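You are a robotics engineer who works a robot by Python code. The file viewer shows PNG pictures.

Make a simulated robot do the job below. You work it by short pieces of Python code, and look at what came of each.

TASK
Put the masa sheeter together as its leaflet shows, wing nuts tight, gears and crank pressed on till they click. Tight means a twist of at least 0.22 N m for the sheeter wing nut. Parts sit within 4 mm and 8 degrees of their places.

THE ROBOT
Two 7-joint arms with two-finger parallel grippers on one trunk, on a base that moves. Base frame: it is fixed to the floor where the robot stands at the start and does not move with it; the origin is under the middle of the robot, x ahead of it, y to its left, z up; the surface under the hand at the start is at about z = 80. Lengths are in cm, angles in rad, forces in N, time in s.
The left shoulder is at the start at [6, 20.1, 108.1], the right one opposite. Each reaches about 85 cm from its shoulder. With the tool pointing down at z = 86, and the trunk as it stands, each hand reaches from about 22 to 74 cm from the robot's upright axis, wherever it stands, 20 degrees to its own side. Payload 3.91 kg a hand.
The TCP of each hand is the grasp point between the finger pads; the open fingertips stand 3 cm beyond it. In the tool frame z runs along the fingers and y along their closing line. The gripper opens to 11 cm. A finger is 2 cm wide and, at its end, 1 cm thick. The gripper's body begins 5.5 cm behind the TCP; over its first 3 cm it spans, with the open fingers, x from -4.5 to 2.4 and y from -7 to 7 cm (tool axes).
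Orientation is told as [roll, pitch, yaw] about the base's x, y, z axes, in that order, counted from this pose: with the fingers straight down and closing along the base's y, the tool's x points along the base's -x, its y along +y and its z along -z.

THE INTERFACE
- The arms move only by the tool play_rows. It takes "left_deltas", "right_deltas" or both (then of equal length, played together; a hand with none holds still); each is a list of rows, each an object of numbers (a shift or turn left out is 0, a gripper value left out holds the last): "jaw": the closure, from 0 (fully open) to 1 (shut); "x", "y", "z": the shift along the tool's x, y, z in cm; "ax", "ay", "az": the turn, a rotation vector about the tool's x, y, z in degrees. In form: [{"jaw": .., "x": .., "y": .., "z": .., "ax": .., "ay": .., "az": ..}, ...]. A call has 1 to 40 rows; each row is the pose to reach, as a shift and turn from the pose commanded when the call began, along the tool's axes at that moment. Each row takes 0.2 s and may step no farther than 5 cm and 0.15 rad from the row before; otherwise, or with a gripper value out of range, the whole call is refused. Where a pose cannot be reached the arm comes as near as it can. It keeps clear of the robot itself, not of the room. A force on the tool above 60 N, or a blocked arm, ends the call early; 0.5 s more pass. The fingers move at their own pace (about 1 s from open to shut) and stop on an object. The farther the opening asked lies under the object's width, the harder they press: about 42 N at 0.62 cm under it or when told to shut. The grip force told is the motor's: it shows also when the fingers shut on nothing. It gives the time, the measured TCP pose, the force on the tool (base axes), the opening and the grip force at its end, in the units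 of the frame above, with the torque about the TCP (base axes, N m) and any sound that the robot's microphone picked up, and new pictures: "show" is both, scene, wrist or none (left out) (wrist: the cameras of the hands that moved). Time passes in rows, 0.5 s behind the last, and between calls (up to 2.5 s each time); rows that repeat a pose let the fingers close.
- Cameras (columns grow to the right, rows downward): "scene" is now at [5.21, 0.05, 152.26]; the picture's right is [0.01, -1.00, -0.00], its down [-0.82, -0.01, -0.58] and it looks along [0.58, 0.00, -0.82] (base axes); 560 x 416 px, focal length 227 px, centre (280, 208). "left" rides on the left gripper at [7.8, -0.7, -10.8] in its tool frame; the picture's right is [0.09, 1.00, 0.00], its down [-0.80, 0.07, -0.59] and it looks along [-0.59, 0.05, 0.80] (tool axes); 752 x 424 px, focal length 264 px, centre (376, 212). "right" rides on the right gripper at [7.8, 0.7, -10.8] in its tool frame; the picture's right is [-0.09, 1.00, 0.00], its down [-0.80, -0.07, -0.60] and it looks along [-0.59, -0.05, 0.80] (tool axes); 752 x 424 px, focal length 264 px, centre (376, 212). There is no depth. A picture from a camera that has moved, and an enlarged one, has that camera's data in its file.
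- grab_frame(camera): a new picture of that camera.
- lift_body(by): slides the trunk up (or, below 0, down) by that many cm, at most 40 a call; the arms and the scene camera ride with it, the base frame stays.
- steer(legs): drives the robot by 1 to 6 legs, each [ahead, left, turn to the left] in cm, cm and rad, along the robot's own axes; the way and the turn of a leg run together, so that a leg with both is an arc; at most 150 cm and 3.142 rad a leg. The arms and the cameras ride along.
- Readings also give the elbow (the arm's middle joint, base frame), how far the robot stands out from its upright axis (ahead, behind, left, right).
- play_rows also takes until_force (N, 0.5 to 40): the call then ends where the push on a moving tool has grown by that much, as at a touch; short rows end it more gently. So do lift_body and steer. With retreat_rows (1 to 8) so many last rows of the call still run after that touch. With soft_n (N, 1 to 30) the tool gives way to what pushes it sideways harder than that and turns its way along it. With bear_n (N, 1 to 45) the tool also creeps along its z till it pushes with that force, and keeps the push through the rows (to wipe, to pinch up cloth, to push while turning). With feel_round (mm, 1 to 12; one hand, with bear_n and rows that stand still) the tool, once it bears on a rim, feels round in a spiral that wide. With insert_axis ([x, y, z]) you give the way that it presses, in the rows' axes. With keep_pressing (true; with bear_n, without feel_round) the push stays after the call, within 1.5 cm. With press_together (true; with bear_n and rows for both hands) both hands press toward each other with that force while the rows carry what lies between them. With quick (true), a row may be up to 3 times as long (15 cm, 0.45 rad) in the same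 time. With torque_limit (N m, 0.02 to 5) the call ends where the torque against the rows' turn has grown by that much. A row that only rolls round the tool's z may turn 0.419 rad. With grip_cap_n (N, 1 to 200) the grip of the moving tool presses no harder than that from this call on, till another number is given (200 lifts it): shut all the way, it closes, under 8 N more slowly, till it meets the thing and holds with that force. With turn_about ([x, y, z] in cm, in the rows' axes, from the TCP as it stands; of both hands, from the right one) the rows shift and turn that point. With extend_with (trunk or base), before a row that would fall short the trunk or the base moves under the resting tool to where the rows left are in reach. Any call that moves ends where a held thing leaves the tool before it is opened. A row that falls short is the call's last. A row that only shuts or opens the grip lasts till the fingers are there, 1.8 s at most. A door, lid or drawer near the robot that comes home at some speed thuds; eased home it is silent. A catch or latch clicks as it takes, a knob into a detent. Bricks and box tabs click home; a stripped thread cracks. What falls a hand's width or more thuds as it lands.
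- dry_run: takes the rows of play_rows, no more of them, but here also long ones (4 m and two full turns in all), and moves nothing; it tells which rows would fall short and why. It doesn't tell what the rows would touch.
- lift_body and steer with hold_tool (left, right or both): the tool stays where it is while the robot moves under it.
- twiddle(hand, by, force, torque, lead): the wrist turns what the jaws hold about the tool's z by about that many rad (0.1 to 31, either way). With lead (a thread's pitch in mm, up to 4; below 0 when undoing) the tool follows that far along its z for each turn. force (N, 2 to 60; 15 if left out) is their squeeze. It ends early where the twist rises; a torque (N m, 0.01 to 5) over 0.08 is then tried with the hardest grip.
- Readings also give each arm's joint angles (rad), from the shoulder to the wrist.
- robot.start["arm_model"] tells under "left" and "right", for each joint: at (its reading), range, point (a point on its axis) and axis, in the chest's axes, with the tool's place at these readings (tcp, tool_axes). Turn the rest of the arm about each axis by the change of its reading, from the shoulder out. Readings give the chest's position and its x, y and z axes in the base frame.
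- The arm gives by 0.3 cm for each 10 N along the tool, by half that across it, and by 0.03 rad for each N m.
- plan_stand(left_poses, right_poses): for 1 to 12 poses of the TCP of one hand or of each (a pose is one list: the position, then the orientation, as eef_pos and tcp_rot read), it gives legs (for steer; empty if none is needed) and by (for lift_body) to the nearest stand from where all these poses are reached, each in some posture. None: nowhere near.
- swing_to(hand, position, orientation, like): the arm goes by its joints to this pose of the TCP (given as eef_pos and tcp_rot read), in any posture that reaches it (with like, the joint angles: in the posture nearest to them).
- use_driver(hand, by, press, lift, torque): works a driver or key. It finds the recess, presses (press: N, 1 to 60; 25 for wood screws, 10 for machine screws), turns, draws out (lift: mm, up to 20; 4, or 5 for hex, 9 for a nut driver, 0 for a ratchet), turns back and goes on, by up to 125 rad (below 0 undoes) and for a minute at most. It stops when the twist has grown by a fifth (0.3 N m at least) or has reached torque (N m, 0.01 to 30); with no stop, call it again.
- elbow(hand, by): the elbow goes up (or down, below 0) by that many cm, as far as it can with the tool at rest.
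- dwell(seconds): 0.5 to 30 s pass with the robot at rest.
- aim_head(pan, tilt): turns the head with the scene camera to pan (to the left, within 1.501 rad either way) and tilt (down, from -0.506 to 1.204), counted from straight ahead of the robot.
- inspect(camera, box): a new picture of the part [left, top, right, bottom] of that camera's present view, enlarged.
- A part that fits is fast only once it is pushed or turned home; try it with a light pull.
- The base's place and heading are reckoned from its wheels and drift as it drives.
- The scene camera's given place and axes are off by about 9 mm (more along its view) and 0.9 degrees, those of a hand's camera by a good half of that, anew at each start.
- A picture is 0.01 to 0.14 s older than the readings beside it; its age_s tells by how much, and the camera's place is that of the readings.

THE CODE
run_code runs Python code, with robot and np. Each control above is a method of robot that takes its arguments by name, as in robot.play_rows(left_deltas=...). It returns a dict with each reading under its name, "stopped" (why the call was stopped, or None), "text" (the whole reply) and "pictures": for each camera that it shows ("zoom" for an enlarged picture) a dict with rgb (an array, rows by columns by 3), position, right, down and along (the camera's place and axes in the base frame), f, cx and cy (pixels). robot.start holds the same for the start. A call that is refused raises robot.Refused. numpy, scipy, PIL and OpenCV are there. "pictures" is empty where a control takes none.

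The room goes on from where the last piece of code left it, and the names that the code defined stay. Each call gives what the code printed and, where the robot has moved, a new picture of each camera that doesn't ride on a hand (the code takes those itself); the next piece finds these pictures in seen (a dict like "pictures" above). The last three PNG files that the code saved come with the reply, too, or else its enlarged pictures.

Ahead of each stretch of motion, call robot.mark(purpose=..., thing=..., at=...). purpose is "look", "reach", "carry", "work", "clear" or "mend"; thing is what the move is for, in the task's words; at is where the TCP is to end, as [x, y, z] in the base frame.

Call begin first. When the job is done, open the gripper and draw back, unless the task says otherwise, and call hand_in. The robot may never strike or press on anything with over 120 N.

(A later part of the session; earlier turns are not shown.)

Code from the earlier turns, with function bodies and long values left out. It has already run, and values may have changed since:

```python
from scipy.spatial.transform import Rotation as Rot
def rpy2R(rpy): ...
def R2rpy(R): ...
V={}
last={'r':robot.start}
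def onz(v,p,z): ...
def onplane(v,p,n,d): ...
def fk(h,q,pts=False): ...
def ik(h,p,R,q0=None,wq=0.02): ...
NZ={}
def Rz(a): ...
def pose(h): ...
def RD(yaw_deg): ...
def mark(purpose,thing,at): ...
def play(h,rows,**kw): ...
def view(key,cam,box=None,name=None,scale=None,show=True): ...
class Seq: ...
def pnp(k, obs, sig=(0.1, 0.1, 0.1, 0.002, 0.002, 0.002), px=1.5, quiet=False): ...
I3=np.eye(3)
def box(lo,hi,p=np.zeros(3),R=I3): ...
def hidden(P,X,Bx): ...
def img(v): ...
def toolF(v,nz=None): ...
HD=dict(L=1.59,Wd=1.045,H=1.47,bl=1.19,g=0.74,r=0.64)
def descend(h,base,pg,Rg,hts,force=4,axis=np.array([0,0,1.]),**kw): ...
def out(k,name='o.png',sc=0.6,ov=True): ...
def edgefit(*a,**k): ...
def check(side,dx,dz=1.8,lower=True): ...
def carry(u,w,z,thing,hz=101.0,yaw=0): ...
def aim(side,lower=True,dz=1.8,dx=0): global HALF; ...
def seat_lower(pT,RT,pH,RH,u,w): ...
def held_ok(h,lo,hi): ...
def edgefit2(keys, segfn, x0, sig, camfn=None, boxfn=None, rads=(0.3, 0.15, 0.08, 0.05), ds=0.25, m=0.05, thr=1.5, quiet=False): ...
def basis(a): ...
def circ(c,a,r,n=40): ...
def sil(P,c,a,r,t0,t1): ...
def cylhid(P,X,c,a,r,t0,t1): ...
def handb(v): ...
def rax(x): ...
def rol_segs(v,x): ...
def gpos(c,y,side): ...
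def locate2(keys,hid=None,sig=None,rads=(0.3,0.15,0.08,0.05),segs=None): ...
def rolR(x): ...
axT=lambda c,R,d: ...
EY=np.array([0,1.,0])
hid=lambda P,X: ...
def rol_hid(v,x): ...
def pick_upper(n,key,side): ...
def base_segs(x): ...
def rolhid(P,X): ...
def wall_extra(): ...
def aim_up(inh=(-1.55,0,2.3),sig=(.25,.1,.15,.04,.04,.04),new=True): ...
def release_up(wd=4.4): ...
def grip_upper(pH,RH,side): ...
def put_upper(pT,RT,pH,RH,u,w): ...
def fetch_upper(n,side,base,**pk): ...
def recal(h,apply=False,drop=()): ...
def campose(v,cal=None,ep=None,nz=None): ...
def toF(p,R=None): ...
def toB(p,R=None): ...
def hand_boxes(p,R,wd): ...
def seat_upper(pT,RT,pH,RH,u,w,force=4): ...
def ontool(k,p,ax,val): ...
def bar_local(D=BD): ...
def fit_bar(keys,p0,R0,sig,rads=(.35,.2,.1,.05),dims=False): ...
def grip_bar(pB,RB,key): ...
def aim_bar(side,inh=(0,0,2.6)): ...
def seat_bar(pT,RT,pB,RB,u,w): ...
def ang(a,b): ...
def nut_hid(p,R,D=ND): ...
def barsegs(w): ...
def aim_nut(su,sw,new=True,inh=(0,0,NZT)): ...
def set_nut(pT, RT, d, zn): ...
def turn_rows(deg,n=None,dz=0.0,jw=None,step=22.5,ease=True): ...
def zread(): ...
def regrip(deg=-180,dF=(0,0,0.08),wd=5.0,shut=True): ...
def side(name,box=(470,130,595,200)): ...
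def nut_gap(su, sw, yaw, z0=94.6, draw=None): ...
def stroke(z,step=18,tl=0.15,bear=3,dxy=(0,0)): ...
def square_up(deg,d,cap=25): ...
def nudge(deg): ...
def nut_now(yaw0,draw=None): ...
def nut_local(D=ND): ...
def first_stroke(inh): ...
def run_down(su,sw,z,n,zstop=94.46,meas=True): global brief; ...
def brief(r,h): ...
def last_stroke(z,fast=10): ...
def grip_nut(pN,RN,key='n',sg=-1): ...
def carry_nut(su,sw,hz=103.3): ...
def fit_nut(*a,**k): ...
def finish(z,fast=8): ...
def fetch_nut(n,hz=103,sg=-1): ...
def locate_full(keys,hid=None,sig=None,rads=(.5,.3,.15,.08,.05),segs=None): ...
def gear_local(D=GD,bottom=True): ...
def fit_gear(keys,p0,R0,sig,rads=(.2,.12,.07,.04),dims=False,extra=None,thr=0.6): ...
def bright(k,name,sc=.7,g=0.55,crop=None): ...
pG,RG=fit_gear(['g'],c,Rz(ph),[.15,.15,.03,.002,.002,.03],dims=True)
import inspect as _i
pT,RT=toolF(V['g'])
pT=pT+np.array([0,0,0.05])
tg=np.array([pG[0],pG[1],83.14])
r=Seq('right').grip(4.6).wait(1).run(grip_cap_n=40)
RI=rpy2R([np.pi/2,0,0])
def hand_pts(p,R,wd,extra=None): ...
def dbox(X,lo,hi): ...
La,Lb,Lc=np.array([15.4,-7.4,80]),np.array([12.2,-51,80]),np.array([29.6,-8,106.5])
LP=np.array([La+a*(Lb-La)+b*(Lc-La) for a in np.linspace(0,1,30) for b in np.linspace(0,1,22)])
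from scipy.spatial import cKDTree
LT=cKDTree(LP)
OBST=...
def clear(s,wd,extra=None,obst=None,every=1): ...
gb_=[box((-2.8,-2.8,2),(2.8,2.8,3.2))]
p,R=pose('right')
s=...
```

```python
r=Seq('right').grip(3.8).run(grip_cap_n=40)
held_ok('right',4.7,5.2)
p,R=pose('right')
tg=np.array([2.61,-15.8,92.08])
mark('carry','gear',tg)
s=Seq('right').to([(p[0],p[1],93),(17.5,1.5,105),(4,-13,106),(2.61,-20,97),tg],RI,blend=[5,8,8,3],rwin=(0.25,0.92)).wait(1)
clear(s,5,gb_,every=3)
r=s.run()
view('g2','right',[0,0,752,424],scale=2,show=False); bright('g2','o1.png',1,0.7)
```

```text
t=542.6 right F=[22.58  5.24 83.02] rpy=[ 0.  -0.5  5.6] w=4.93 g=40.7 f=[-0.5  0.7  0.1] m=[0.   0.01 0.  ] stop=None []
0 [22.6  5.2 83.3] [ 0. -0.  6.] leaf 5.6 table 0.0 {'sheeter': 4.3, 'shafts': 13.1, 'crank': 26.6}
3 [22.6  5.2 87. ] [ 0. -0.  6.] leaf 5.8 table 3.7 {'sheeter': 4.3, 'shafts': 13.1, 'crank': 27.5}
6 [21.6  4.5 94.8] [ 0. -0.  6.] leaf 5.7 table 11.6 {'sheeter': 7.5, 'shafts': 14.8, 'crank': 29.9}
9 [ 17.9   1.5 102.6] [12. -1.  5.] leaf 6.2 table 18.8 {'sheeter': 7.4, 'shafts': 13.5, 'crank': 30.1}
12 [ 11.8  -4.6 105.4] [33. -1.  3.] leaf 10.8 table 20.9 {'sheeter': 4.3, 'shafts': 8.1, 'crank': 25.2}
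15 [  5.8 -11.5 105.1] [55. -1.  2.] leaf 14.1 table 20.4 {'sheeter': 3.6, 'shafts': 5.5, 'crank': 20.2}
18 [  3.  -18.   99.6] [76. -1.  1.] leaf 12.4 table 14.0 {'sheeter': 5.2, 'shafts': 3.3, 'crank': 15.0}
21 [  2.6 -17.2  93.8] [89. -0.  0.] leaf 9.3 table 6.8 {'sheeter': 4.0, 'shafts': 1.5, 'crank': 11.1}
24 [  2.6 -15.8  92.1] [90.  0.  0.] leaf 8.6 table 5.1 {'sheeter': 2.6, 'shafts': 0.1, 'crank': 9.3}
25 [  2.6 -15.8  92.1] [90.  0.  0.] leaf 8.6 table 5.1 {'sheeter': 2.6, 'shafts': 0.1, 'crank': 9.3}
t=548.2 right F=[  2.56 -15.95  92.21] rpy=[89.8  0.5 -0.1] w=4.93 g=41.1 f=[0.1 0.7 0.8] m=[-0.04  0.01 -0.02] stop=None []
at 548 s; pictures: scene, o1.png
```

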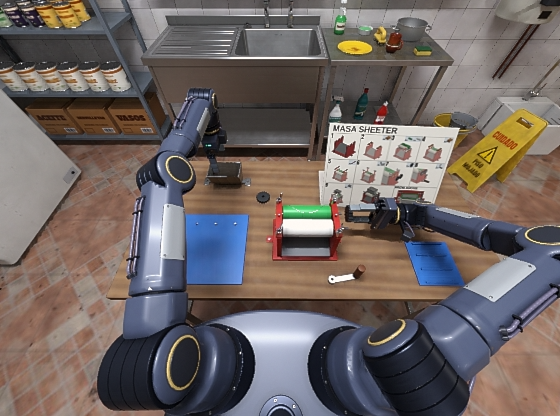

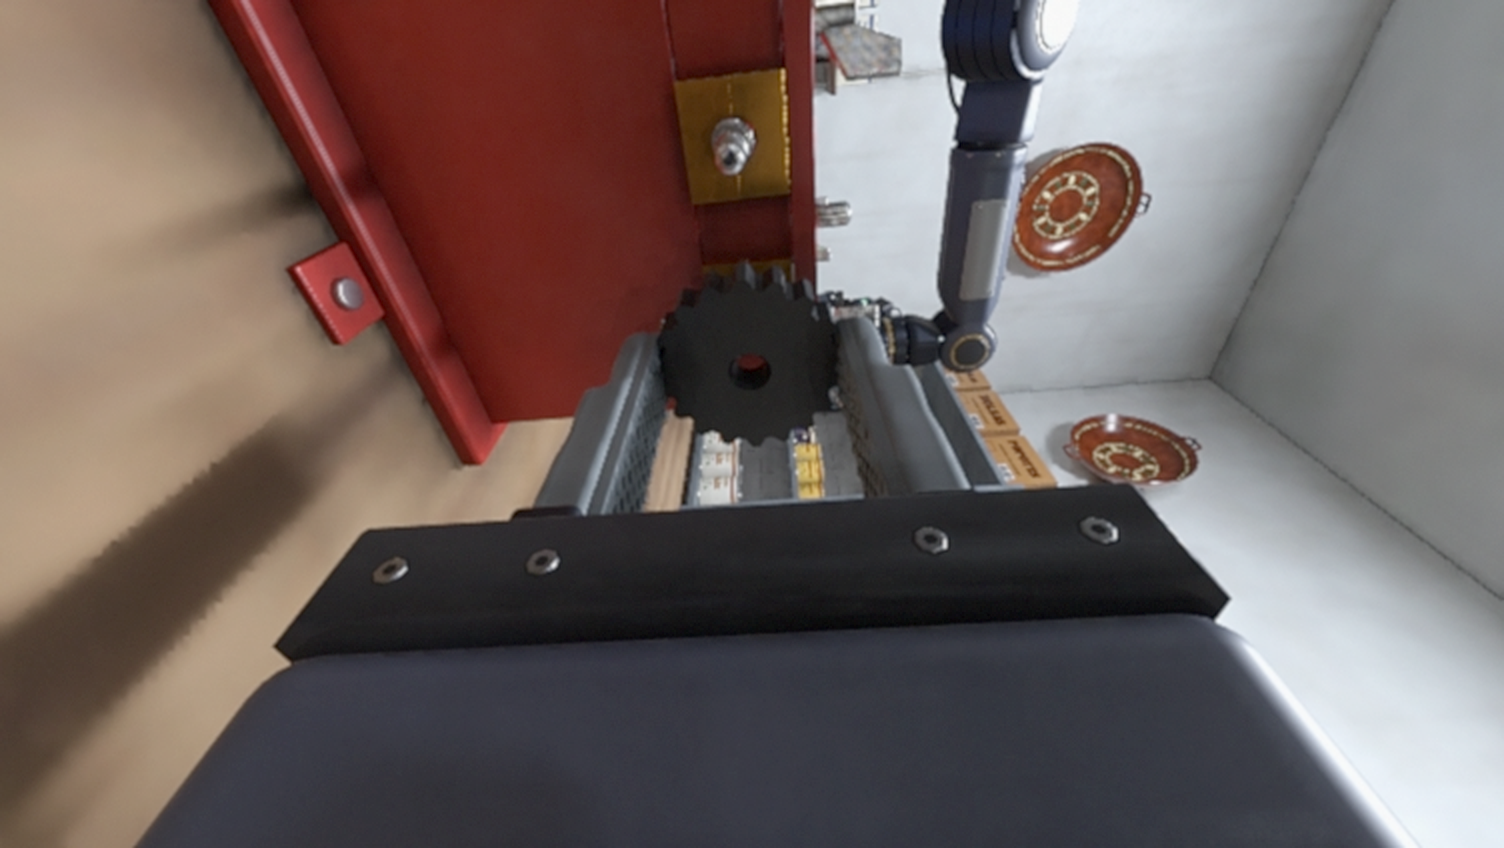

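```python
view('g2a','right',[250,0,500,141],scale=2,show=False)
view('g2b','right',[270,115,480,233],scale=2,show=False)
view('g2c','right',[90,0,400,240],scale=2,show=False)
view('g2s','scene',[305,195,385,255],scale=2,show=False)
pT,RT=pose('right')
gh=lambda P,X: cylhid(P,X,pT+RT[:,2]*2.1,RT[:,2],2.9,-.1,1.2)
pT,RT=locate_full(['g2','g2a','g2c'],hid=gh,sig=[.3]*3+[.004]*3)
bright('g2a','o1.png',.9,.7); bright('g2c','o2.png',.9,.7); out('g2s','o3.png',1)
```

```text
edgefit n 114 inl 0.93 med 0.62 [ 0.252  0.482 -0.011  0.    -0.004  0.   ]
tool [  2.927 -15.422  92.113] [89.8   0.21 -0.11] reading [  2.562 -15.948  92.21 ]
at 548 s; pictures: o1.png, o2.png, o3.png
```

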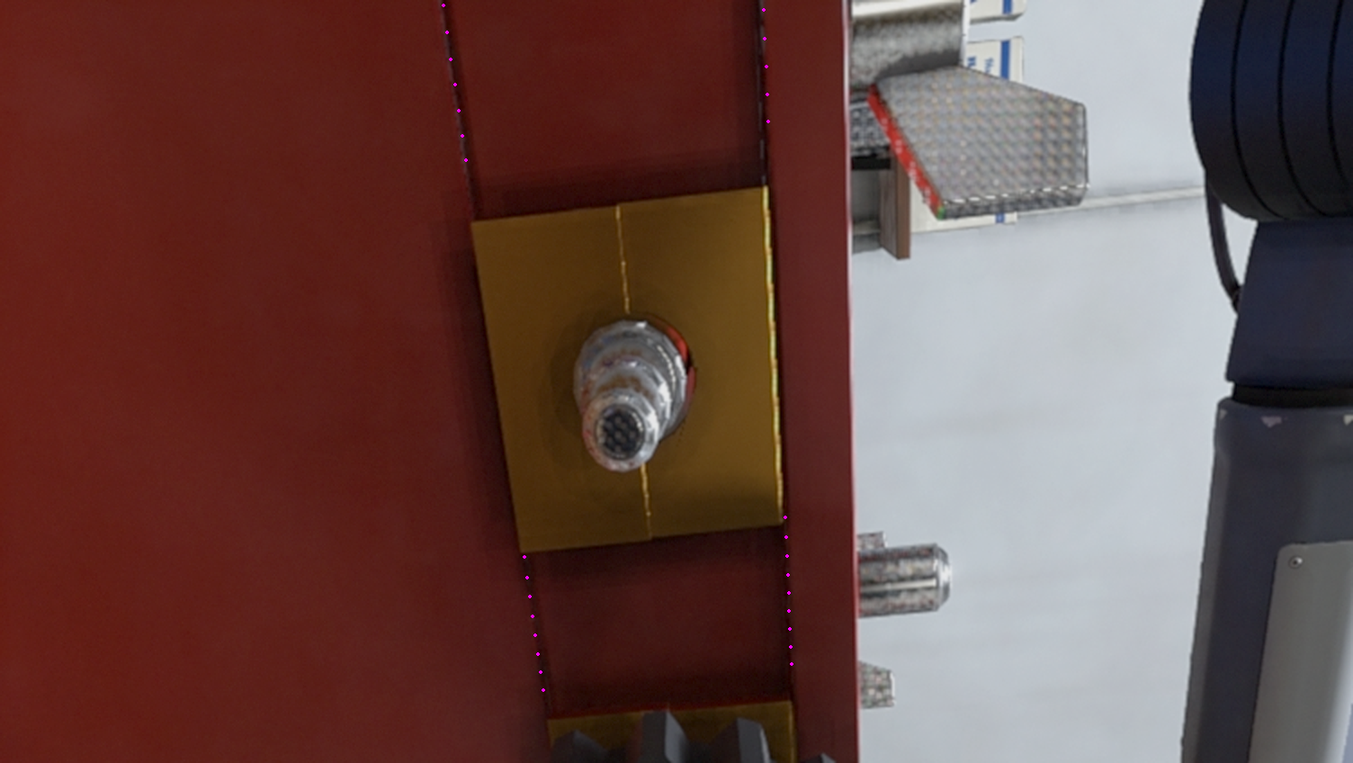

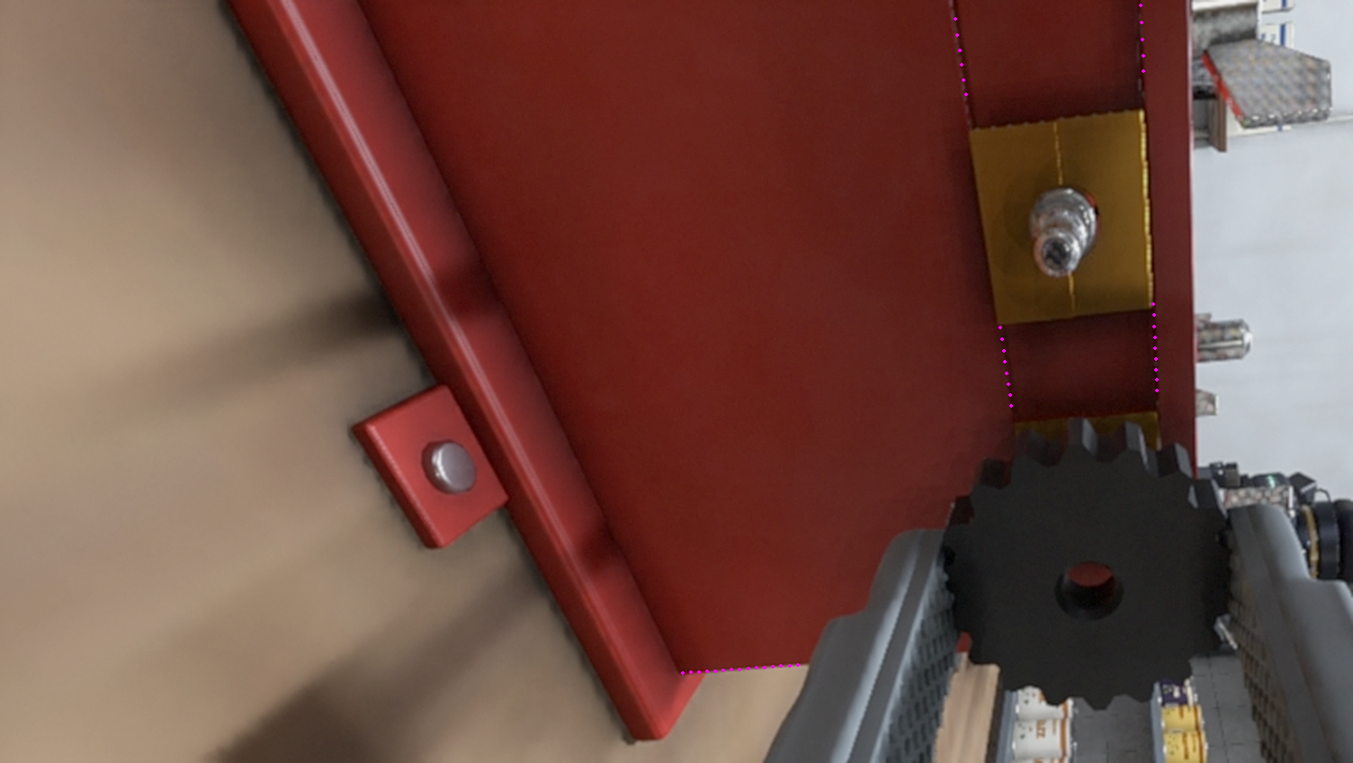

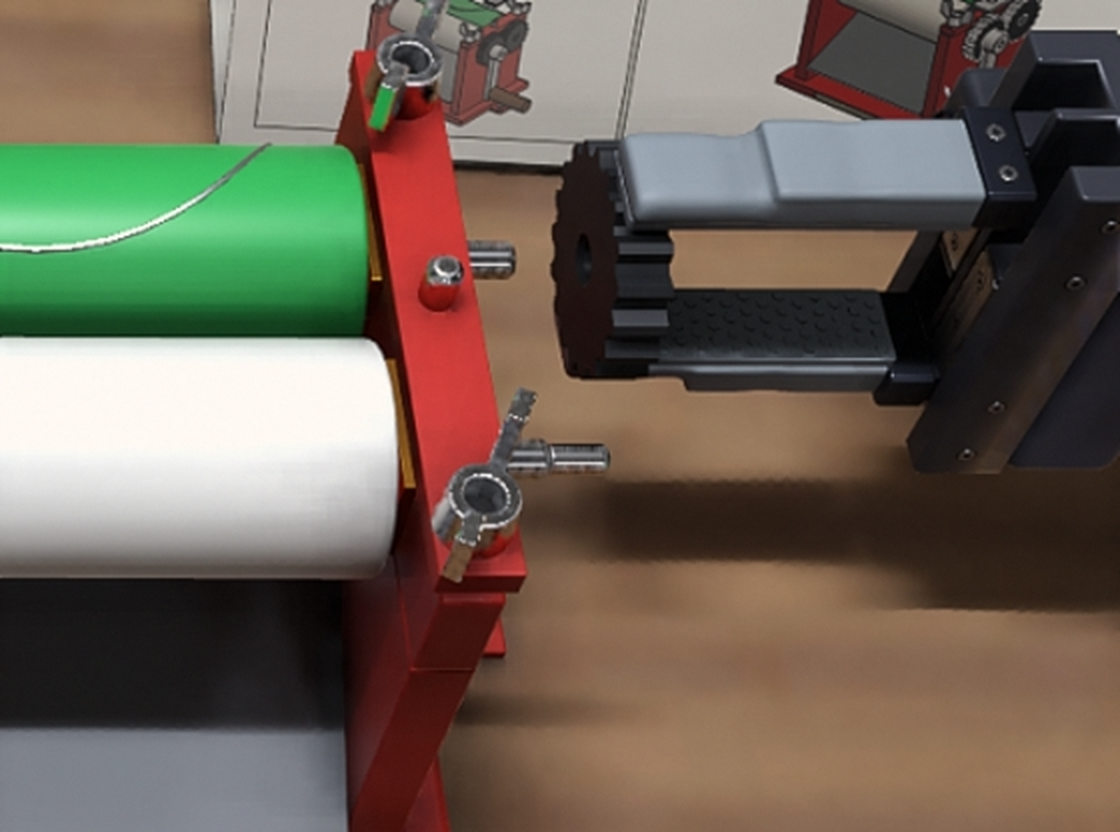

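```python
# gear in the tool frame
pT,RT=toolF(V['g2b'])
R0g=RT@np.diag([1,-1,-1.])
pg_,Rg_=fit_gear(['g2b'],pT+RT[:,2]*2.1,R0g,[.15,.1,.1,.01,.01,.05],dims=False)
gT=RT.T@(pg_-pT); gR=RT.T@Rg_; print('gear outer face in tool',gT,np.degrees(Rot.from_matrix(gR@np.diag([1,-1,-1.])).as_rotvec()))
print('gear F',pg_)
bright('g2b','o1.png',.8,.45)
view('g2t','scene',[240,185,370,282],scale=2,show=False)
locate_full(['g2t','g2s'],hid=lambda P,X: hidden(P,X,hand_boxes(pT,RT,5)))
for nm,px,in (('green tip',(516,259.5)),('hole',(584,258)),('white tip',(609,457))):
    print(nm,onz('g2s',px,92.09))
out('g2t','o2.png',1)
```

```text
edgefit n 207 inl 0.98 med 0.41 [-0.023  0.007  0.023 -0.004 -0.005 -0.01 ]
gear outer face in tool [-0.023 -0.007  2.077] [-0.206  0.301  0.594]
gear F [  2.954 -13.345  92.098]
edgefit n 297 inl 0.95 med 0.36 [ 0.004 -0.007 -0.01   0.001 -0.    -0.002]
green tip [  2.572 -11.201  92.09 ]
hole [  2.614 -12.751  92.09 ]
white tip [ -2.615 -12.411  92.09 ]
at 548 s; pictures: o1.png, o2.png
```

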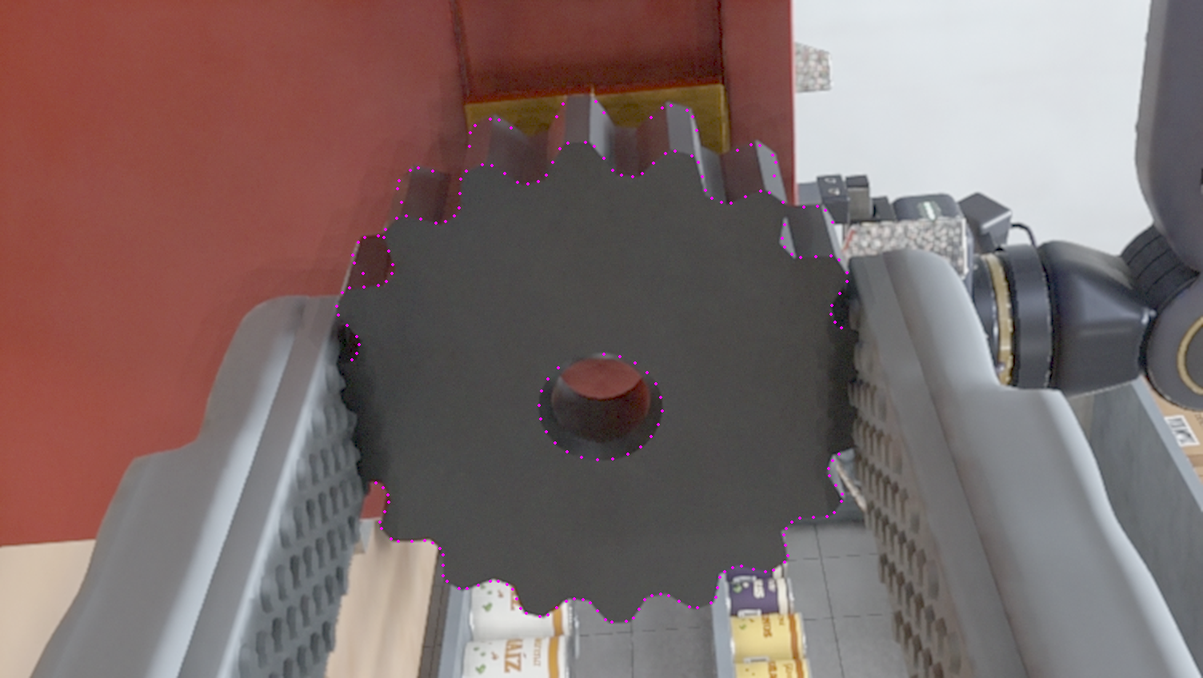

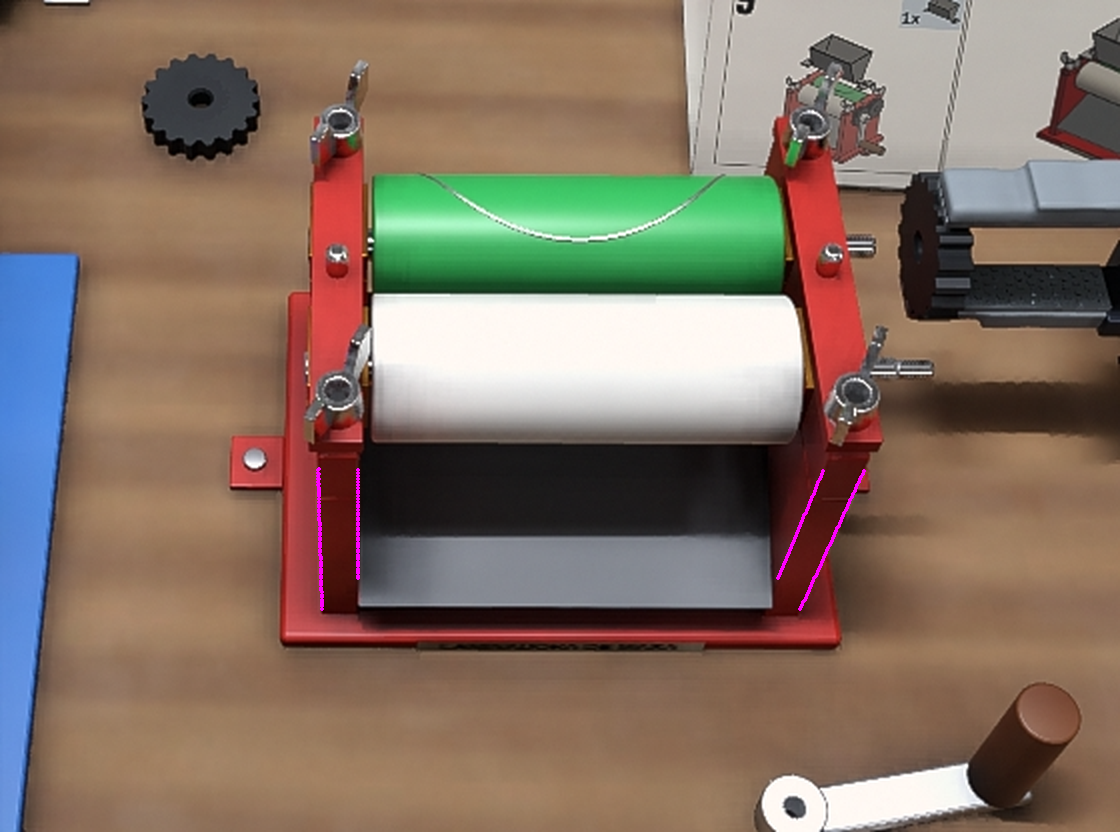

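```python
NZ.pop(('right',V['g2a']['t']))
obs=[('g2a',np.array([-2.612,-12.42,92.1]),(622/.9,431/.9)),('g2a',np.array([-0.015,-8.545,95.5]),(948/.9,577/.9))]
pnp('g2a',obs,sig=(.15,.15,.15,.002,.002,.002))
pT,RT=toolF(V['g2a']); print(pT,np.degrees(R2rpy(RT)),'inner hole',pT+RT@(gT+[0,0,1.1]))
for nm,px in (('fl a',(471,221)),('fl b',(768,186)),('fl c',(521,551)),('fl d',(783,523)),('split1',(618,205)),('split2',(650,540))):
    print(nm,onplane('g2a',np.array(px)/.9,EY,-9.55))
view('g2u','scene',[335,203,359,221],scale=2,show=False); bright('g2u','o1.png',.8,.45)
```

```text
pnp [ 0.086  0.651 -0.003] [-0.901  1.408 -0.881] res [ 1.2 -0.8 -2.3  1.2]
[  2.768 -15.262  92.063] [89.726  0.533 -0.167] inner hole [  2.8   -12.085  92.04 ]
fl a [-4.106 -9.55  90.673]
fl b [-4.12  -9.55  93.583]
fl c [-1.022 -9.55  90.668]
fl d [-1.045 -9.55  93.569]
split1 [-4.102 -9.55  92.121]
split2 [-1.004 -9.55  92.102]
at 548 s; pictures: o1.png
```

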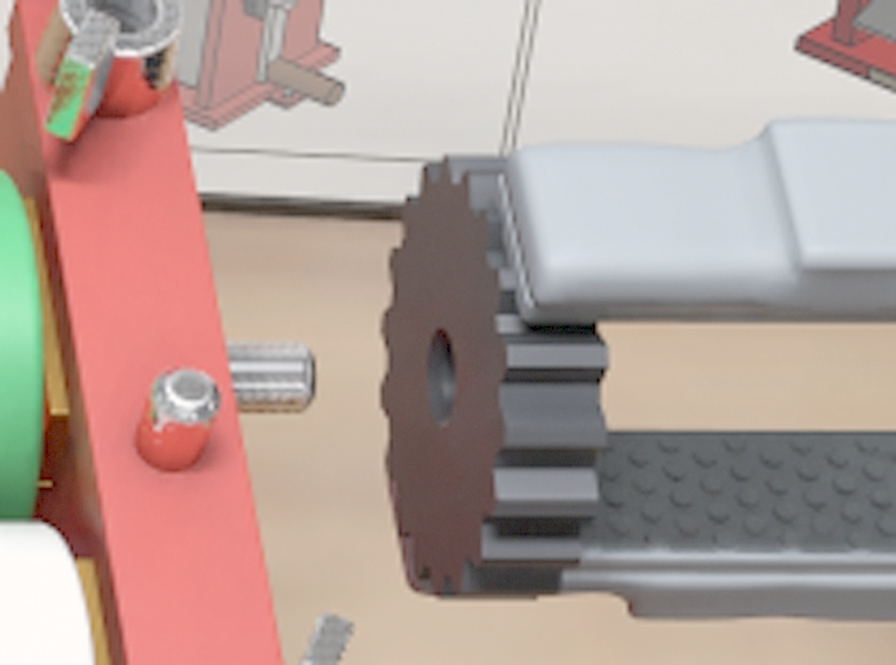

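```python
print(HD)
key=('right',V['g2a']['t']); NZ.pop(key)
p00,R00=toolF(V['g2a']); print('raw',p00)
obs=[('g2a',np.array([-2.612,-12.42,92.1]),(622/.9,431/.9))]
pnp('g2a',obs,sig=(.15,.02,.15,.002,.002,.002))
pT,RT=toolF(V['g2a']); print(pT,np.degrees(R2rpy(RT)),'inner hole',pT+RT@(gT+[0,0,1.1]))
for nm,px in (('fl a',(471,221)),('fl b',(768,186)),('fl c',(521,551)),('fl d',(783,523)),('split1',(618,205)),('split2',(650,540))):
    print(nm,onplane('g2a',np.array(px)/.9,EY,-9.55))
print('pin',onplane('g2a',np.array((950,577))/.9,EY,-8.545))
```

```text
{'L': np.float64(1.5961406092005892), 'Wd': np.float64(1.0537286385494846), 'H': np.float64(1.4789704403821102), 'bl': np.float64(1.211218740623614), 'g': np.float64(0.7494511986458601), 'r': np.float64(0.6376047926147217)}
raw [  2.674 -15.906  92.086]
pnp [-0.018  0.     0.027] [ 0.07  -0.009  0.048] res [ 0. -0.]
[  2.655 -15.905  92.114] [89.782  0.452 -0.113] inner hole [  2.685 -12.728  92.095]
fl a [-4.189 -9.55  90.634]
fl b [-4.207 -9.55  93.658]
fl c [-0.985 -9.55  90.634]
fl d [-1.013 -9.55  93.648]
split1 [-4.187 -9.55  92.139]
split2 [-0.969 -9.55  92.124]
pin [ 0.034 -8.545 95.701]
at 548 s; pictures: none, as the robot has not moved
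```

```python
PINZ=95.7
base=(np.array([2.64,-15.91,92.114]),RT)
pgoal=np.array([2.585,-15.91,92.10])
mark('work','gear',pgoal+[0,2.9,0])
hts=[0.4,0.8,1.2,1.5]+list(np.arange(1.75,3.9,0.2))
r=descend('right',base,pgoal,RT,hts,force=22,axis=EY)
print([l for l in r['text'].split('\n') if not l.startswith(('left_',))])
view('g3u','scene',[325,200,365,230],scale=2,show=False); bright('g3u','o1.png',.8,.6)
view('g3b','right',[270,100,480,240],scale=2,show=False); bright('g3b','o2.png',.7,.5)
```

```text
t=551.5 right F=[  2.58 -12.73  92.11] rpy=[90.   0.3 -0.2] w=4.93 g=41.2 f=[ -1.2 -13.6   2.4] m=[-0.05  0.05  0.16] stop=None ['heard: snap']
['t: 551.5', 'right_eef_pos: [65.91, -24.09, 92.24]', 'right_tcp_rot: [1.571, 0.005, 0.274]', 'right_force: [2.6, -13.4, 2.4]', 'right_moment: [-0.06, 0.04, 0.16]', 'right_gripper_width: 4.93', 'right_grasp_force: 41.2', 'right_joint angles: [0.949, 1.138, 0.63, 1.499, 0.473, 1.319, -0.738]', 'right_elbow: [51.73, -57.42, 112.85]', "right joints allow a turn about the tool's z of: [4.189, -3.142]", 'trunk travel left (down, up): [-52.6, 6.4]', 'robot x, y, heading: [16.22, -16.8, 0.265]', 'stands out: [77.2, 28.7, 34.3, 56.0]', 'chest position: [16.35, -16.81, 107.99]', 'chest axes: [[0.9647, 0.2634, -0.0026], [-0.2634, 0.9647, 0.0018], [0.0029, -0.001, 1.0]]', 'head pan, tilt: [0.007, 0.956]', 'heard: snap']
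at 552 s; pictures: scene, o1.png, o2.png
```

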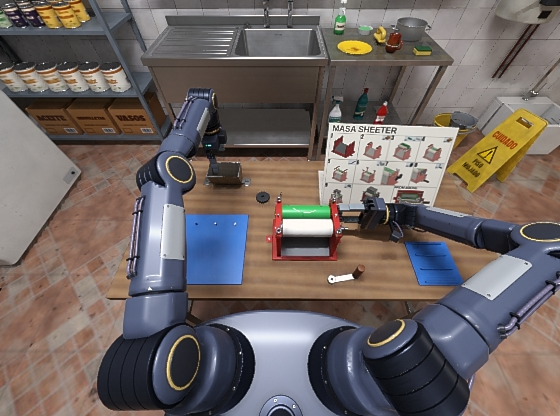

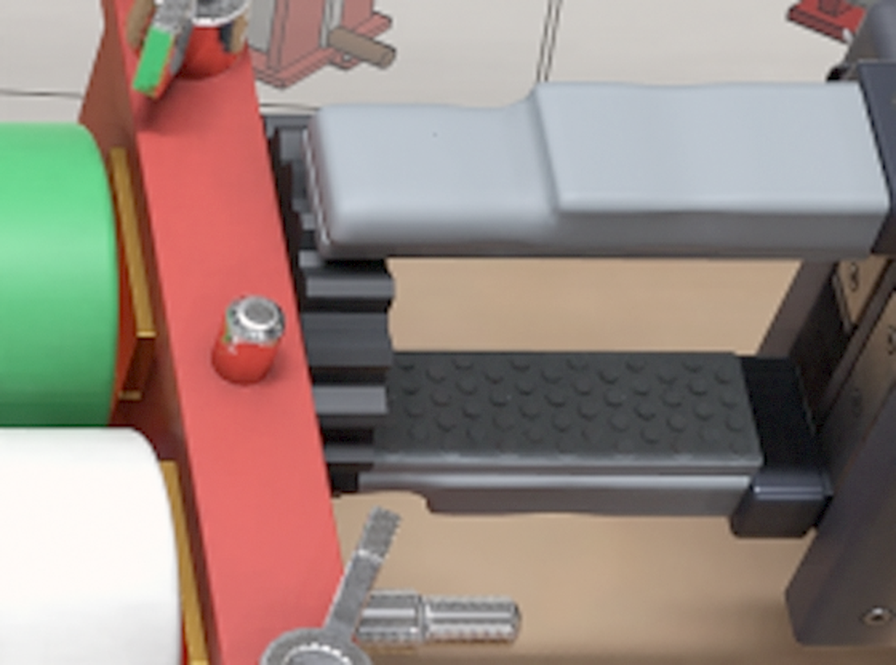

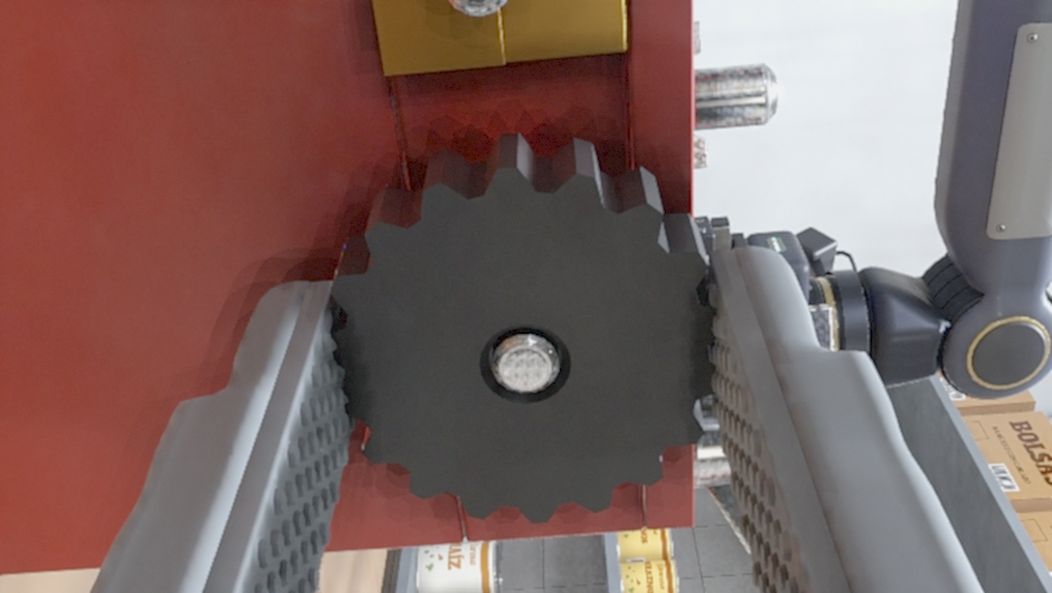

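```python
mark('work','gear',(2.6,-13.1,92.1))
r=play('right',[dict(z=-0.35),dict(z=-0.7),dict(z=-0.95),dict(z=-0.95),dict(z=-0.95)])
view('g4b','right',[270,100,480,240],scale=2,show=False); bright('g4b','o2.png',.6,.5)
```

```text
t=552.6 right F=[  2.68 -13.02  92.07] rpy=[89.9  0.3 -0.2] w=4.93 g=40.8 f=[ 3.8  2.7 -1.3] m=[-0.11  0.02 -0.07] stop=None []
at 553 s; pictures: scene, o2.png
```

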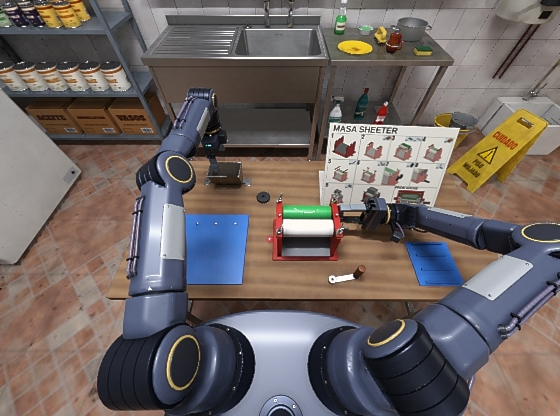

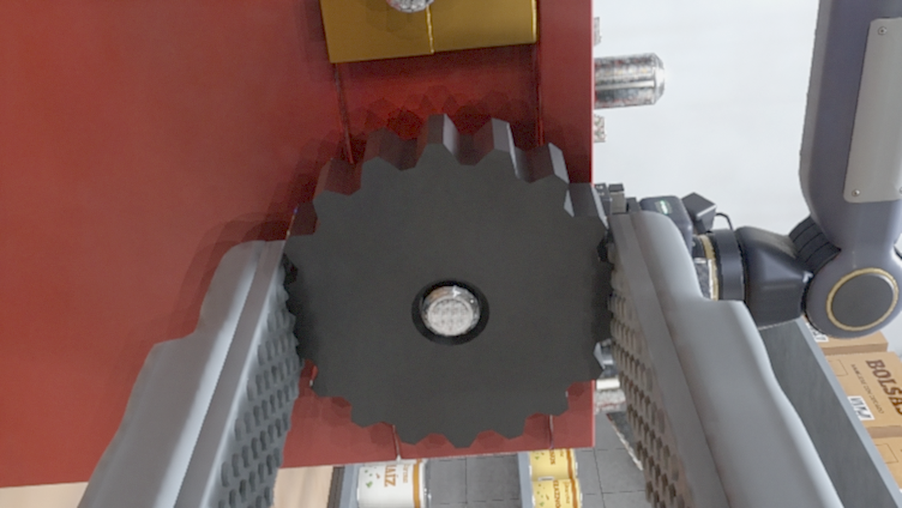

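```python
print(V['r_a']['t'],V['g']['t'],[k for k in V if V[k].get('t')==539.2])
best=None
for ph in range(0,20,4):
    for k in('r_a','g2t'): V[k].pop('ov',None)
    p_,R_=fit_gear(['r_a','g2t'],np.array([18.21,15.07,80.97]),Rz(np.radians(ph)),[.2,.2,.08,.002,.002,.1])
    print(ph,p_,np.degrees(np.arctan2(R_[1,0],R_[0,0]))%20)
bright('r_a','o1.png',1.5,.6,crop=(900,0,1300,300)); bright('g2t','o2.png',2,.6,crop=(100,20,320,200))
```

```text
539.2 539.2 ['g', 's_a', 'r_a']
edgefit n 332 inl 0.62 med 1.53 [ 0.012 -0.024  0.1   -0.     0.     0.013]
0 [18.222 15.046 81.07 ] 0.7673247141171253
edgefit n 335 inl 0.61 med 1.57 [ 0.034  0.074 -0.067 -0.    -0.     0.03 ]
4 [18.239 15.146 80.903] 5.73196038481436
edgefit n 482 inl 0.68 med 1.5 [-0.01  -0.105  0.084  0.     0.001  0.045]
8 [18.215 14.965 81.054] 10.58269526156184
edgefit n 502 inl 0.63 med 1.61 [-0.02  -0.113  0.066 -0.     0.    -0.019]
12 [18.213 14.955 81.036] 10.890134423169672
edgefit n 404 inl 0.59 med 1.66 [-0.02  -0.054  0.028 -0.     0.001 -0.057]
16 [18.205 15.013 80.998] 12.706970183099344
at 553 s; pictures: o1.png, o2.png
```

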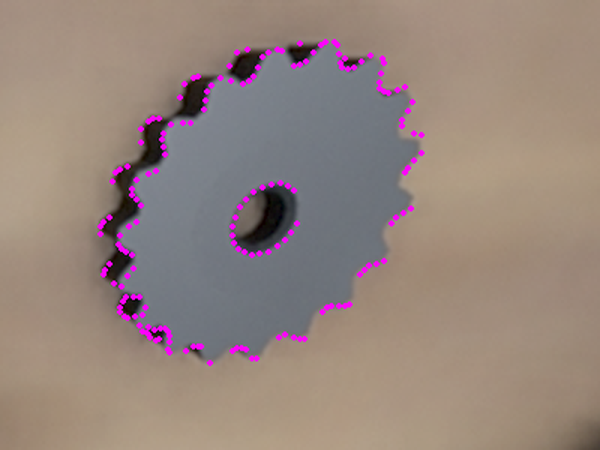

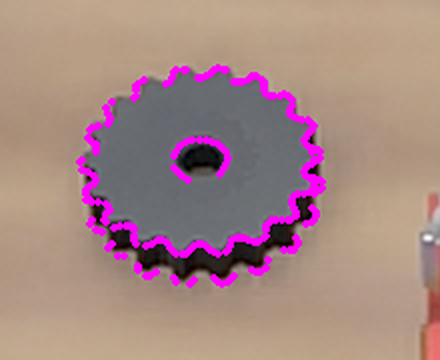

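```python
for k in('r_a','g2t'):
    V[k].pop('ov',None)
    p_,R_=fit_gear([k],np.array([18.21,15.0,81.0]),Rz(np.radians(11)),[.2,.2,.02,.002,.002,.1])
    print(k,p_,np.degrees(np.arctan2(R_[1,0],R_[0,0]))%20)
p,R=pose('right')
s=Seq('right').grip(6.6).to([(2.65,-18,92.1),(3,-19.5,98),(4,-12,106),(16,9,106),(18.2,15.05,96),(18.2,15.05,87)],RD(1),blend=[3,4,8,8,5],rwin=(0.18,0.8))
OBST['gear']=((-.2,-11.2,89.3),(5.4,-9.8,94.9))
clear(s,6.6); s.dry()
```

```text
edgefit n 244 inl 0.74 med 1.14 [-0.003  0.001 -0.084  0.    -0.     0.001]
r_a [18.207 15.001 80.916] 11.056425959052252
edgefit n 263 inl 0.9 med 0.87 [ 0.073 -0.015 -0.002  0.     0.    -0.003]
g2t [18.284 14.999 80.998] 10.845950928884172
0 [  2.7 -13.   92.1] [90.  0. -0.] leaf 8.7 table 5.1 {'sheeter': 0.0, 'shafts': 0.4, 'crank': 7.2, 'gear': 0.4}
1 [  2.7 -13.3  92.1] [90.  0. -0.] leaf 8.7 table 5.1 {'sheeter': 0.2, 'shafts': 0.4, 'crank': 7.3, 'gear': 0.4}
2 [  2.7 -13.9  92.1] [90.  0. -0.] leaf 8.7 table 5.1 {'sheeter': 0.9, 'shafts': 0.4, 'crank': 7.8, 'gear': 0.4}
3 [  2.7 -15.1  92.1] [90.  0. -0.] leaf 8.6 table 5.1 {'sheeter': 2.0, 'shafts': 0.4, 'crank': 8.8, 'gear': 1.0}
4 [  2.7 -16.7  92.4] [90.  0. -0.] leaf 8.7 table 5.4 {'sheeter': 3.6, 'shafts': 1.2, 'crank': 10.2, 'gear': 2.5}
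5 [  2.7 -18.2  93.8] [90.  0. -0.] leaf 9.2 table 6.7 {'sheeter': 5.2, 'shafts': 2.7, 'crank': 11.9, 'gear': 4.0}
6 [  2.9 -18.9  96.2] [89.  0. -0.] leaf 10.2 table 9.3 {'sheeter': 5.9, 'shafts': 3.4, 'crank': 13.6, 'gear': 4.7}
7 [  3.2 -18.2  99.1] [86.  0. -0.] leaf 11.6 table 12.4 {'sheeter': 5.3, 'shafts': 2.9, 'crank': 15.1, 'gear': 4.2}
8 [  3.4 -16.2 101.5] [81.  0. -0.] leaf 12.9 table 15.4 {'sheeter': 3.8, 'shafts': 2.3, 'crank': 16.1, 'gear': 3.2}
9 [  3.9 -13.9 103.6] [75.  0. -0.] leaf 13.9 table 18.2 {'sheeter': 2.6, 'shafts': 3.7, 'crank': 17.6, 'gear': 3.8}
10 [  4.8 -11.3 105. ] [68.  0.  0.] leaf 14.3 table 19.8 {'sheeter': 2.8, 'shafts': 4.9, 'crank': 19.4, 'gear': 4.9}
11 [  6.1  -8.5 105.7] [61. -0.  0.] leaf 14.1 table 20.4 {'sheeter': 3.4, 'shafts': 5.6, 'crank': 21.5, 'gear': 5.8}
12 [  7.6  -5.8 106. ] [54. -0.  0.] leaf 13.6 table 20.7 {'sheeter': 3.7, 'shafts': 6.7, 'crank': 22.8, 'gear': 7.1}
13 [  9.1  -3.  106. ] [47. -0.  0.] leaf 12.9 table 20.7 {'sheeter': 3.7, 'shafts': 8.3, 'crank': 24.3, 'gear': 8.6}
14 [ 10.7  -0.3 106. ] [39. -0.  0.] leaf 12.2 table 20.9 {'sheeter': 4.2, 'shafts': 10.2, 'crank': 26.0, 'gear': 10.7}
15 [ 12.2   2.4 106. ] [32. -0.  1.] leaf 11.5 table 21.1 {'sheeter': 5.2, 'shafts': 12.5, 'crank': 27.8, 'gear': 13.0}
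16 [ 13.8   5.1 105.7] [25. -0.  1.] leaf 11.4 table 21.1 {'sheeter': 6.3, 'shafts': 14.9, 'crank': 29.7, 'gear': 15.4}
17 [ 15.2   7.8 104.8] [18. -0.  1.] leaf 11.9 table 20.6 {'sheeter': 7.2, 'shafts': 17.1, 'crank': 31.4, 'gear': 17.5}
18 [ 16.3  10.2 103.2] [11. -0.  1.] leaf 13.0 table 19.4 {'sheeter': 7.7, 'shafts': 18.7, 'crank': 32.6, 'gear': 19.2}
19 [ 17.1  12.1 100.9] [ 6. -0.  1.] leaf 14.2 table 17.4 {'sheeter': 8.2, 'shafts': 19.6, 'crank': 32.9, 'gear': 20.1}
20 [17.7 13.6 98.1] [ 2. -0.  1.] leaf 15.2 table 14.9 {'sheeter': 8.7, 'shafts': 20.0, 'crank': 32.6, 'gear': 20.6}
21 [18.  14.5 95.3] [ 0. -0.  1.] leaf 15.8 table 12.3 {'sheeter': 7.5, 'shafts': 20.2, 'crank': 32.0, 'gear': 20.8}
22 [18.2 15.  92.8] [0. 0. 1.] leaf 16.0 table 9.8 {'sheeter': 5.3, 'shafts': 20.1, 'crank': 31.1, 'gear': 20.8}
23 [18.2 15.  90.7] [0. 0. 1.] leaf 15.9 table 7.7 {'sheeter': 3.6, 'shafts': 19.9, 'crank': 30.3, 'gear': 20.6}
24 [18.2 15.  89.1] [0. 0. 1.] leaf 15.9 table 6.0 {'sheeter': 2.6, 'shafts': 19.9, 'crank': 29.7, 'gear': 20.6}
25 [18.2 15.  87.9] [0. 0. 1.] leaf 15.8 table 4.9 {'sheeter': 2.4, 'shafts': 19.9, 'crank': 29.3, 'gear': 20.6}
26 [18.2 15.  87.2] [0. 0. 1.] leaf 15.8 table 4.2 {'sheeter': 2.4, 'shafts': 19.9, 'crank': 29.1, 'gear': 20.6}
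27 [18.2 15.  87. ] [0. 0. 1.] leaf 15.8 table 4.0 {'sheeter': 2.4, 'shafts': 19.9, 'crank': 29.0, 'gear': 20.6}
28 every row is in reach
at 553 s; pictures: scene
```

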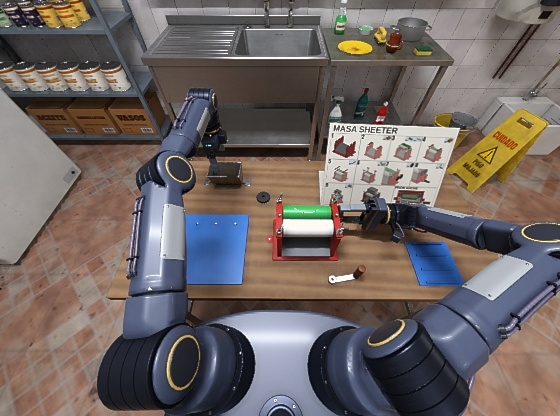

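```python
mark('clear','gear',pose('right')[0])
r=Seq('right').grip(6.6).run()
mark('reach','second gear',(18.2,15.0,87))
s=Seq('right').to([(2.65,-18,92.1),(3,-19.7,98),(4,-12,106.5),(16,9,106),(18.2,15.0,96),(18.2,15.0,86.5)],RD(1),blend=[3,4,8,8,5],rwin=(0.18,0.8)).wait(1)
r=s.run()
view('h','right',[270,70,490,230],scale=2,show=False)
pG,RG=fit_gear(['h'],np.array([18.21,15.0,80.95]),Rz(np.radians(11)),[.25,.25,.1,.002,.002,.1],rads=(.3,.2,.12,.07,.04))
print(pG,np.degrees(np.arctan2(RG[1,0],RG[0,0]))%20, toolF(V['h'])[0])
bright('h','o1.png',.7,.45)
view('hs','scene',[295,195,365,248],scale=2,show=False); bright('hs','o2.png',.8,.6)
```

```text
t=554.8 right F=[  2.55 -12.95  92.02] rpy=[90.   0.3 -0.2] w=6.64 g=0.1 f=[0.4 0.3 0.8] m=[0.02 0.03 0.  ] stop=None []
t=561.2 right F=[18.31 14.96 86.69] rpy=[ 0.4 -0.1  0.9] w=6.64 g=0.1 f=[-0.4  0.2  0.6] m=[0.04 0.02 0.01] stop=None []
edgefit n 256 inl 0.97 med 0.26 [ 0.079  0.03  -0.04  -0.    -0.     0.002]
[18.281 15.044 80.91 ] 11.136402649593869 [18.31  14.984 86.595]
at 561 s; pictures: scene, o1.png, o2.png
```

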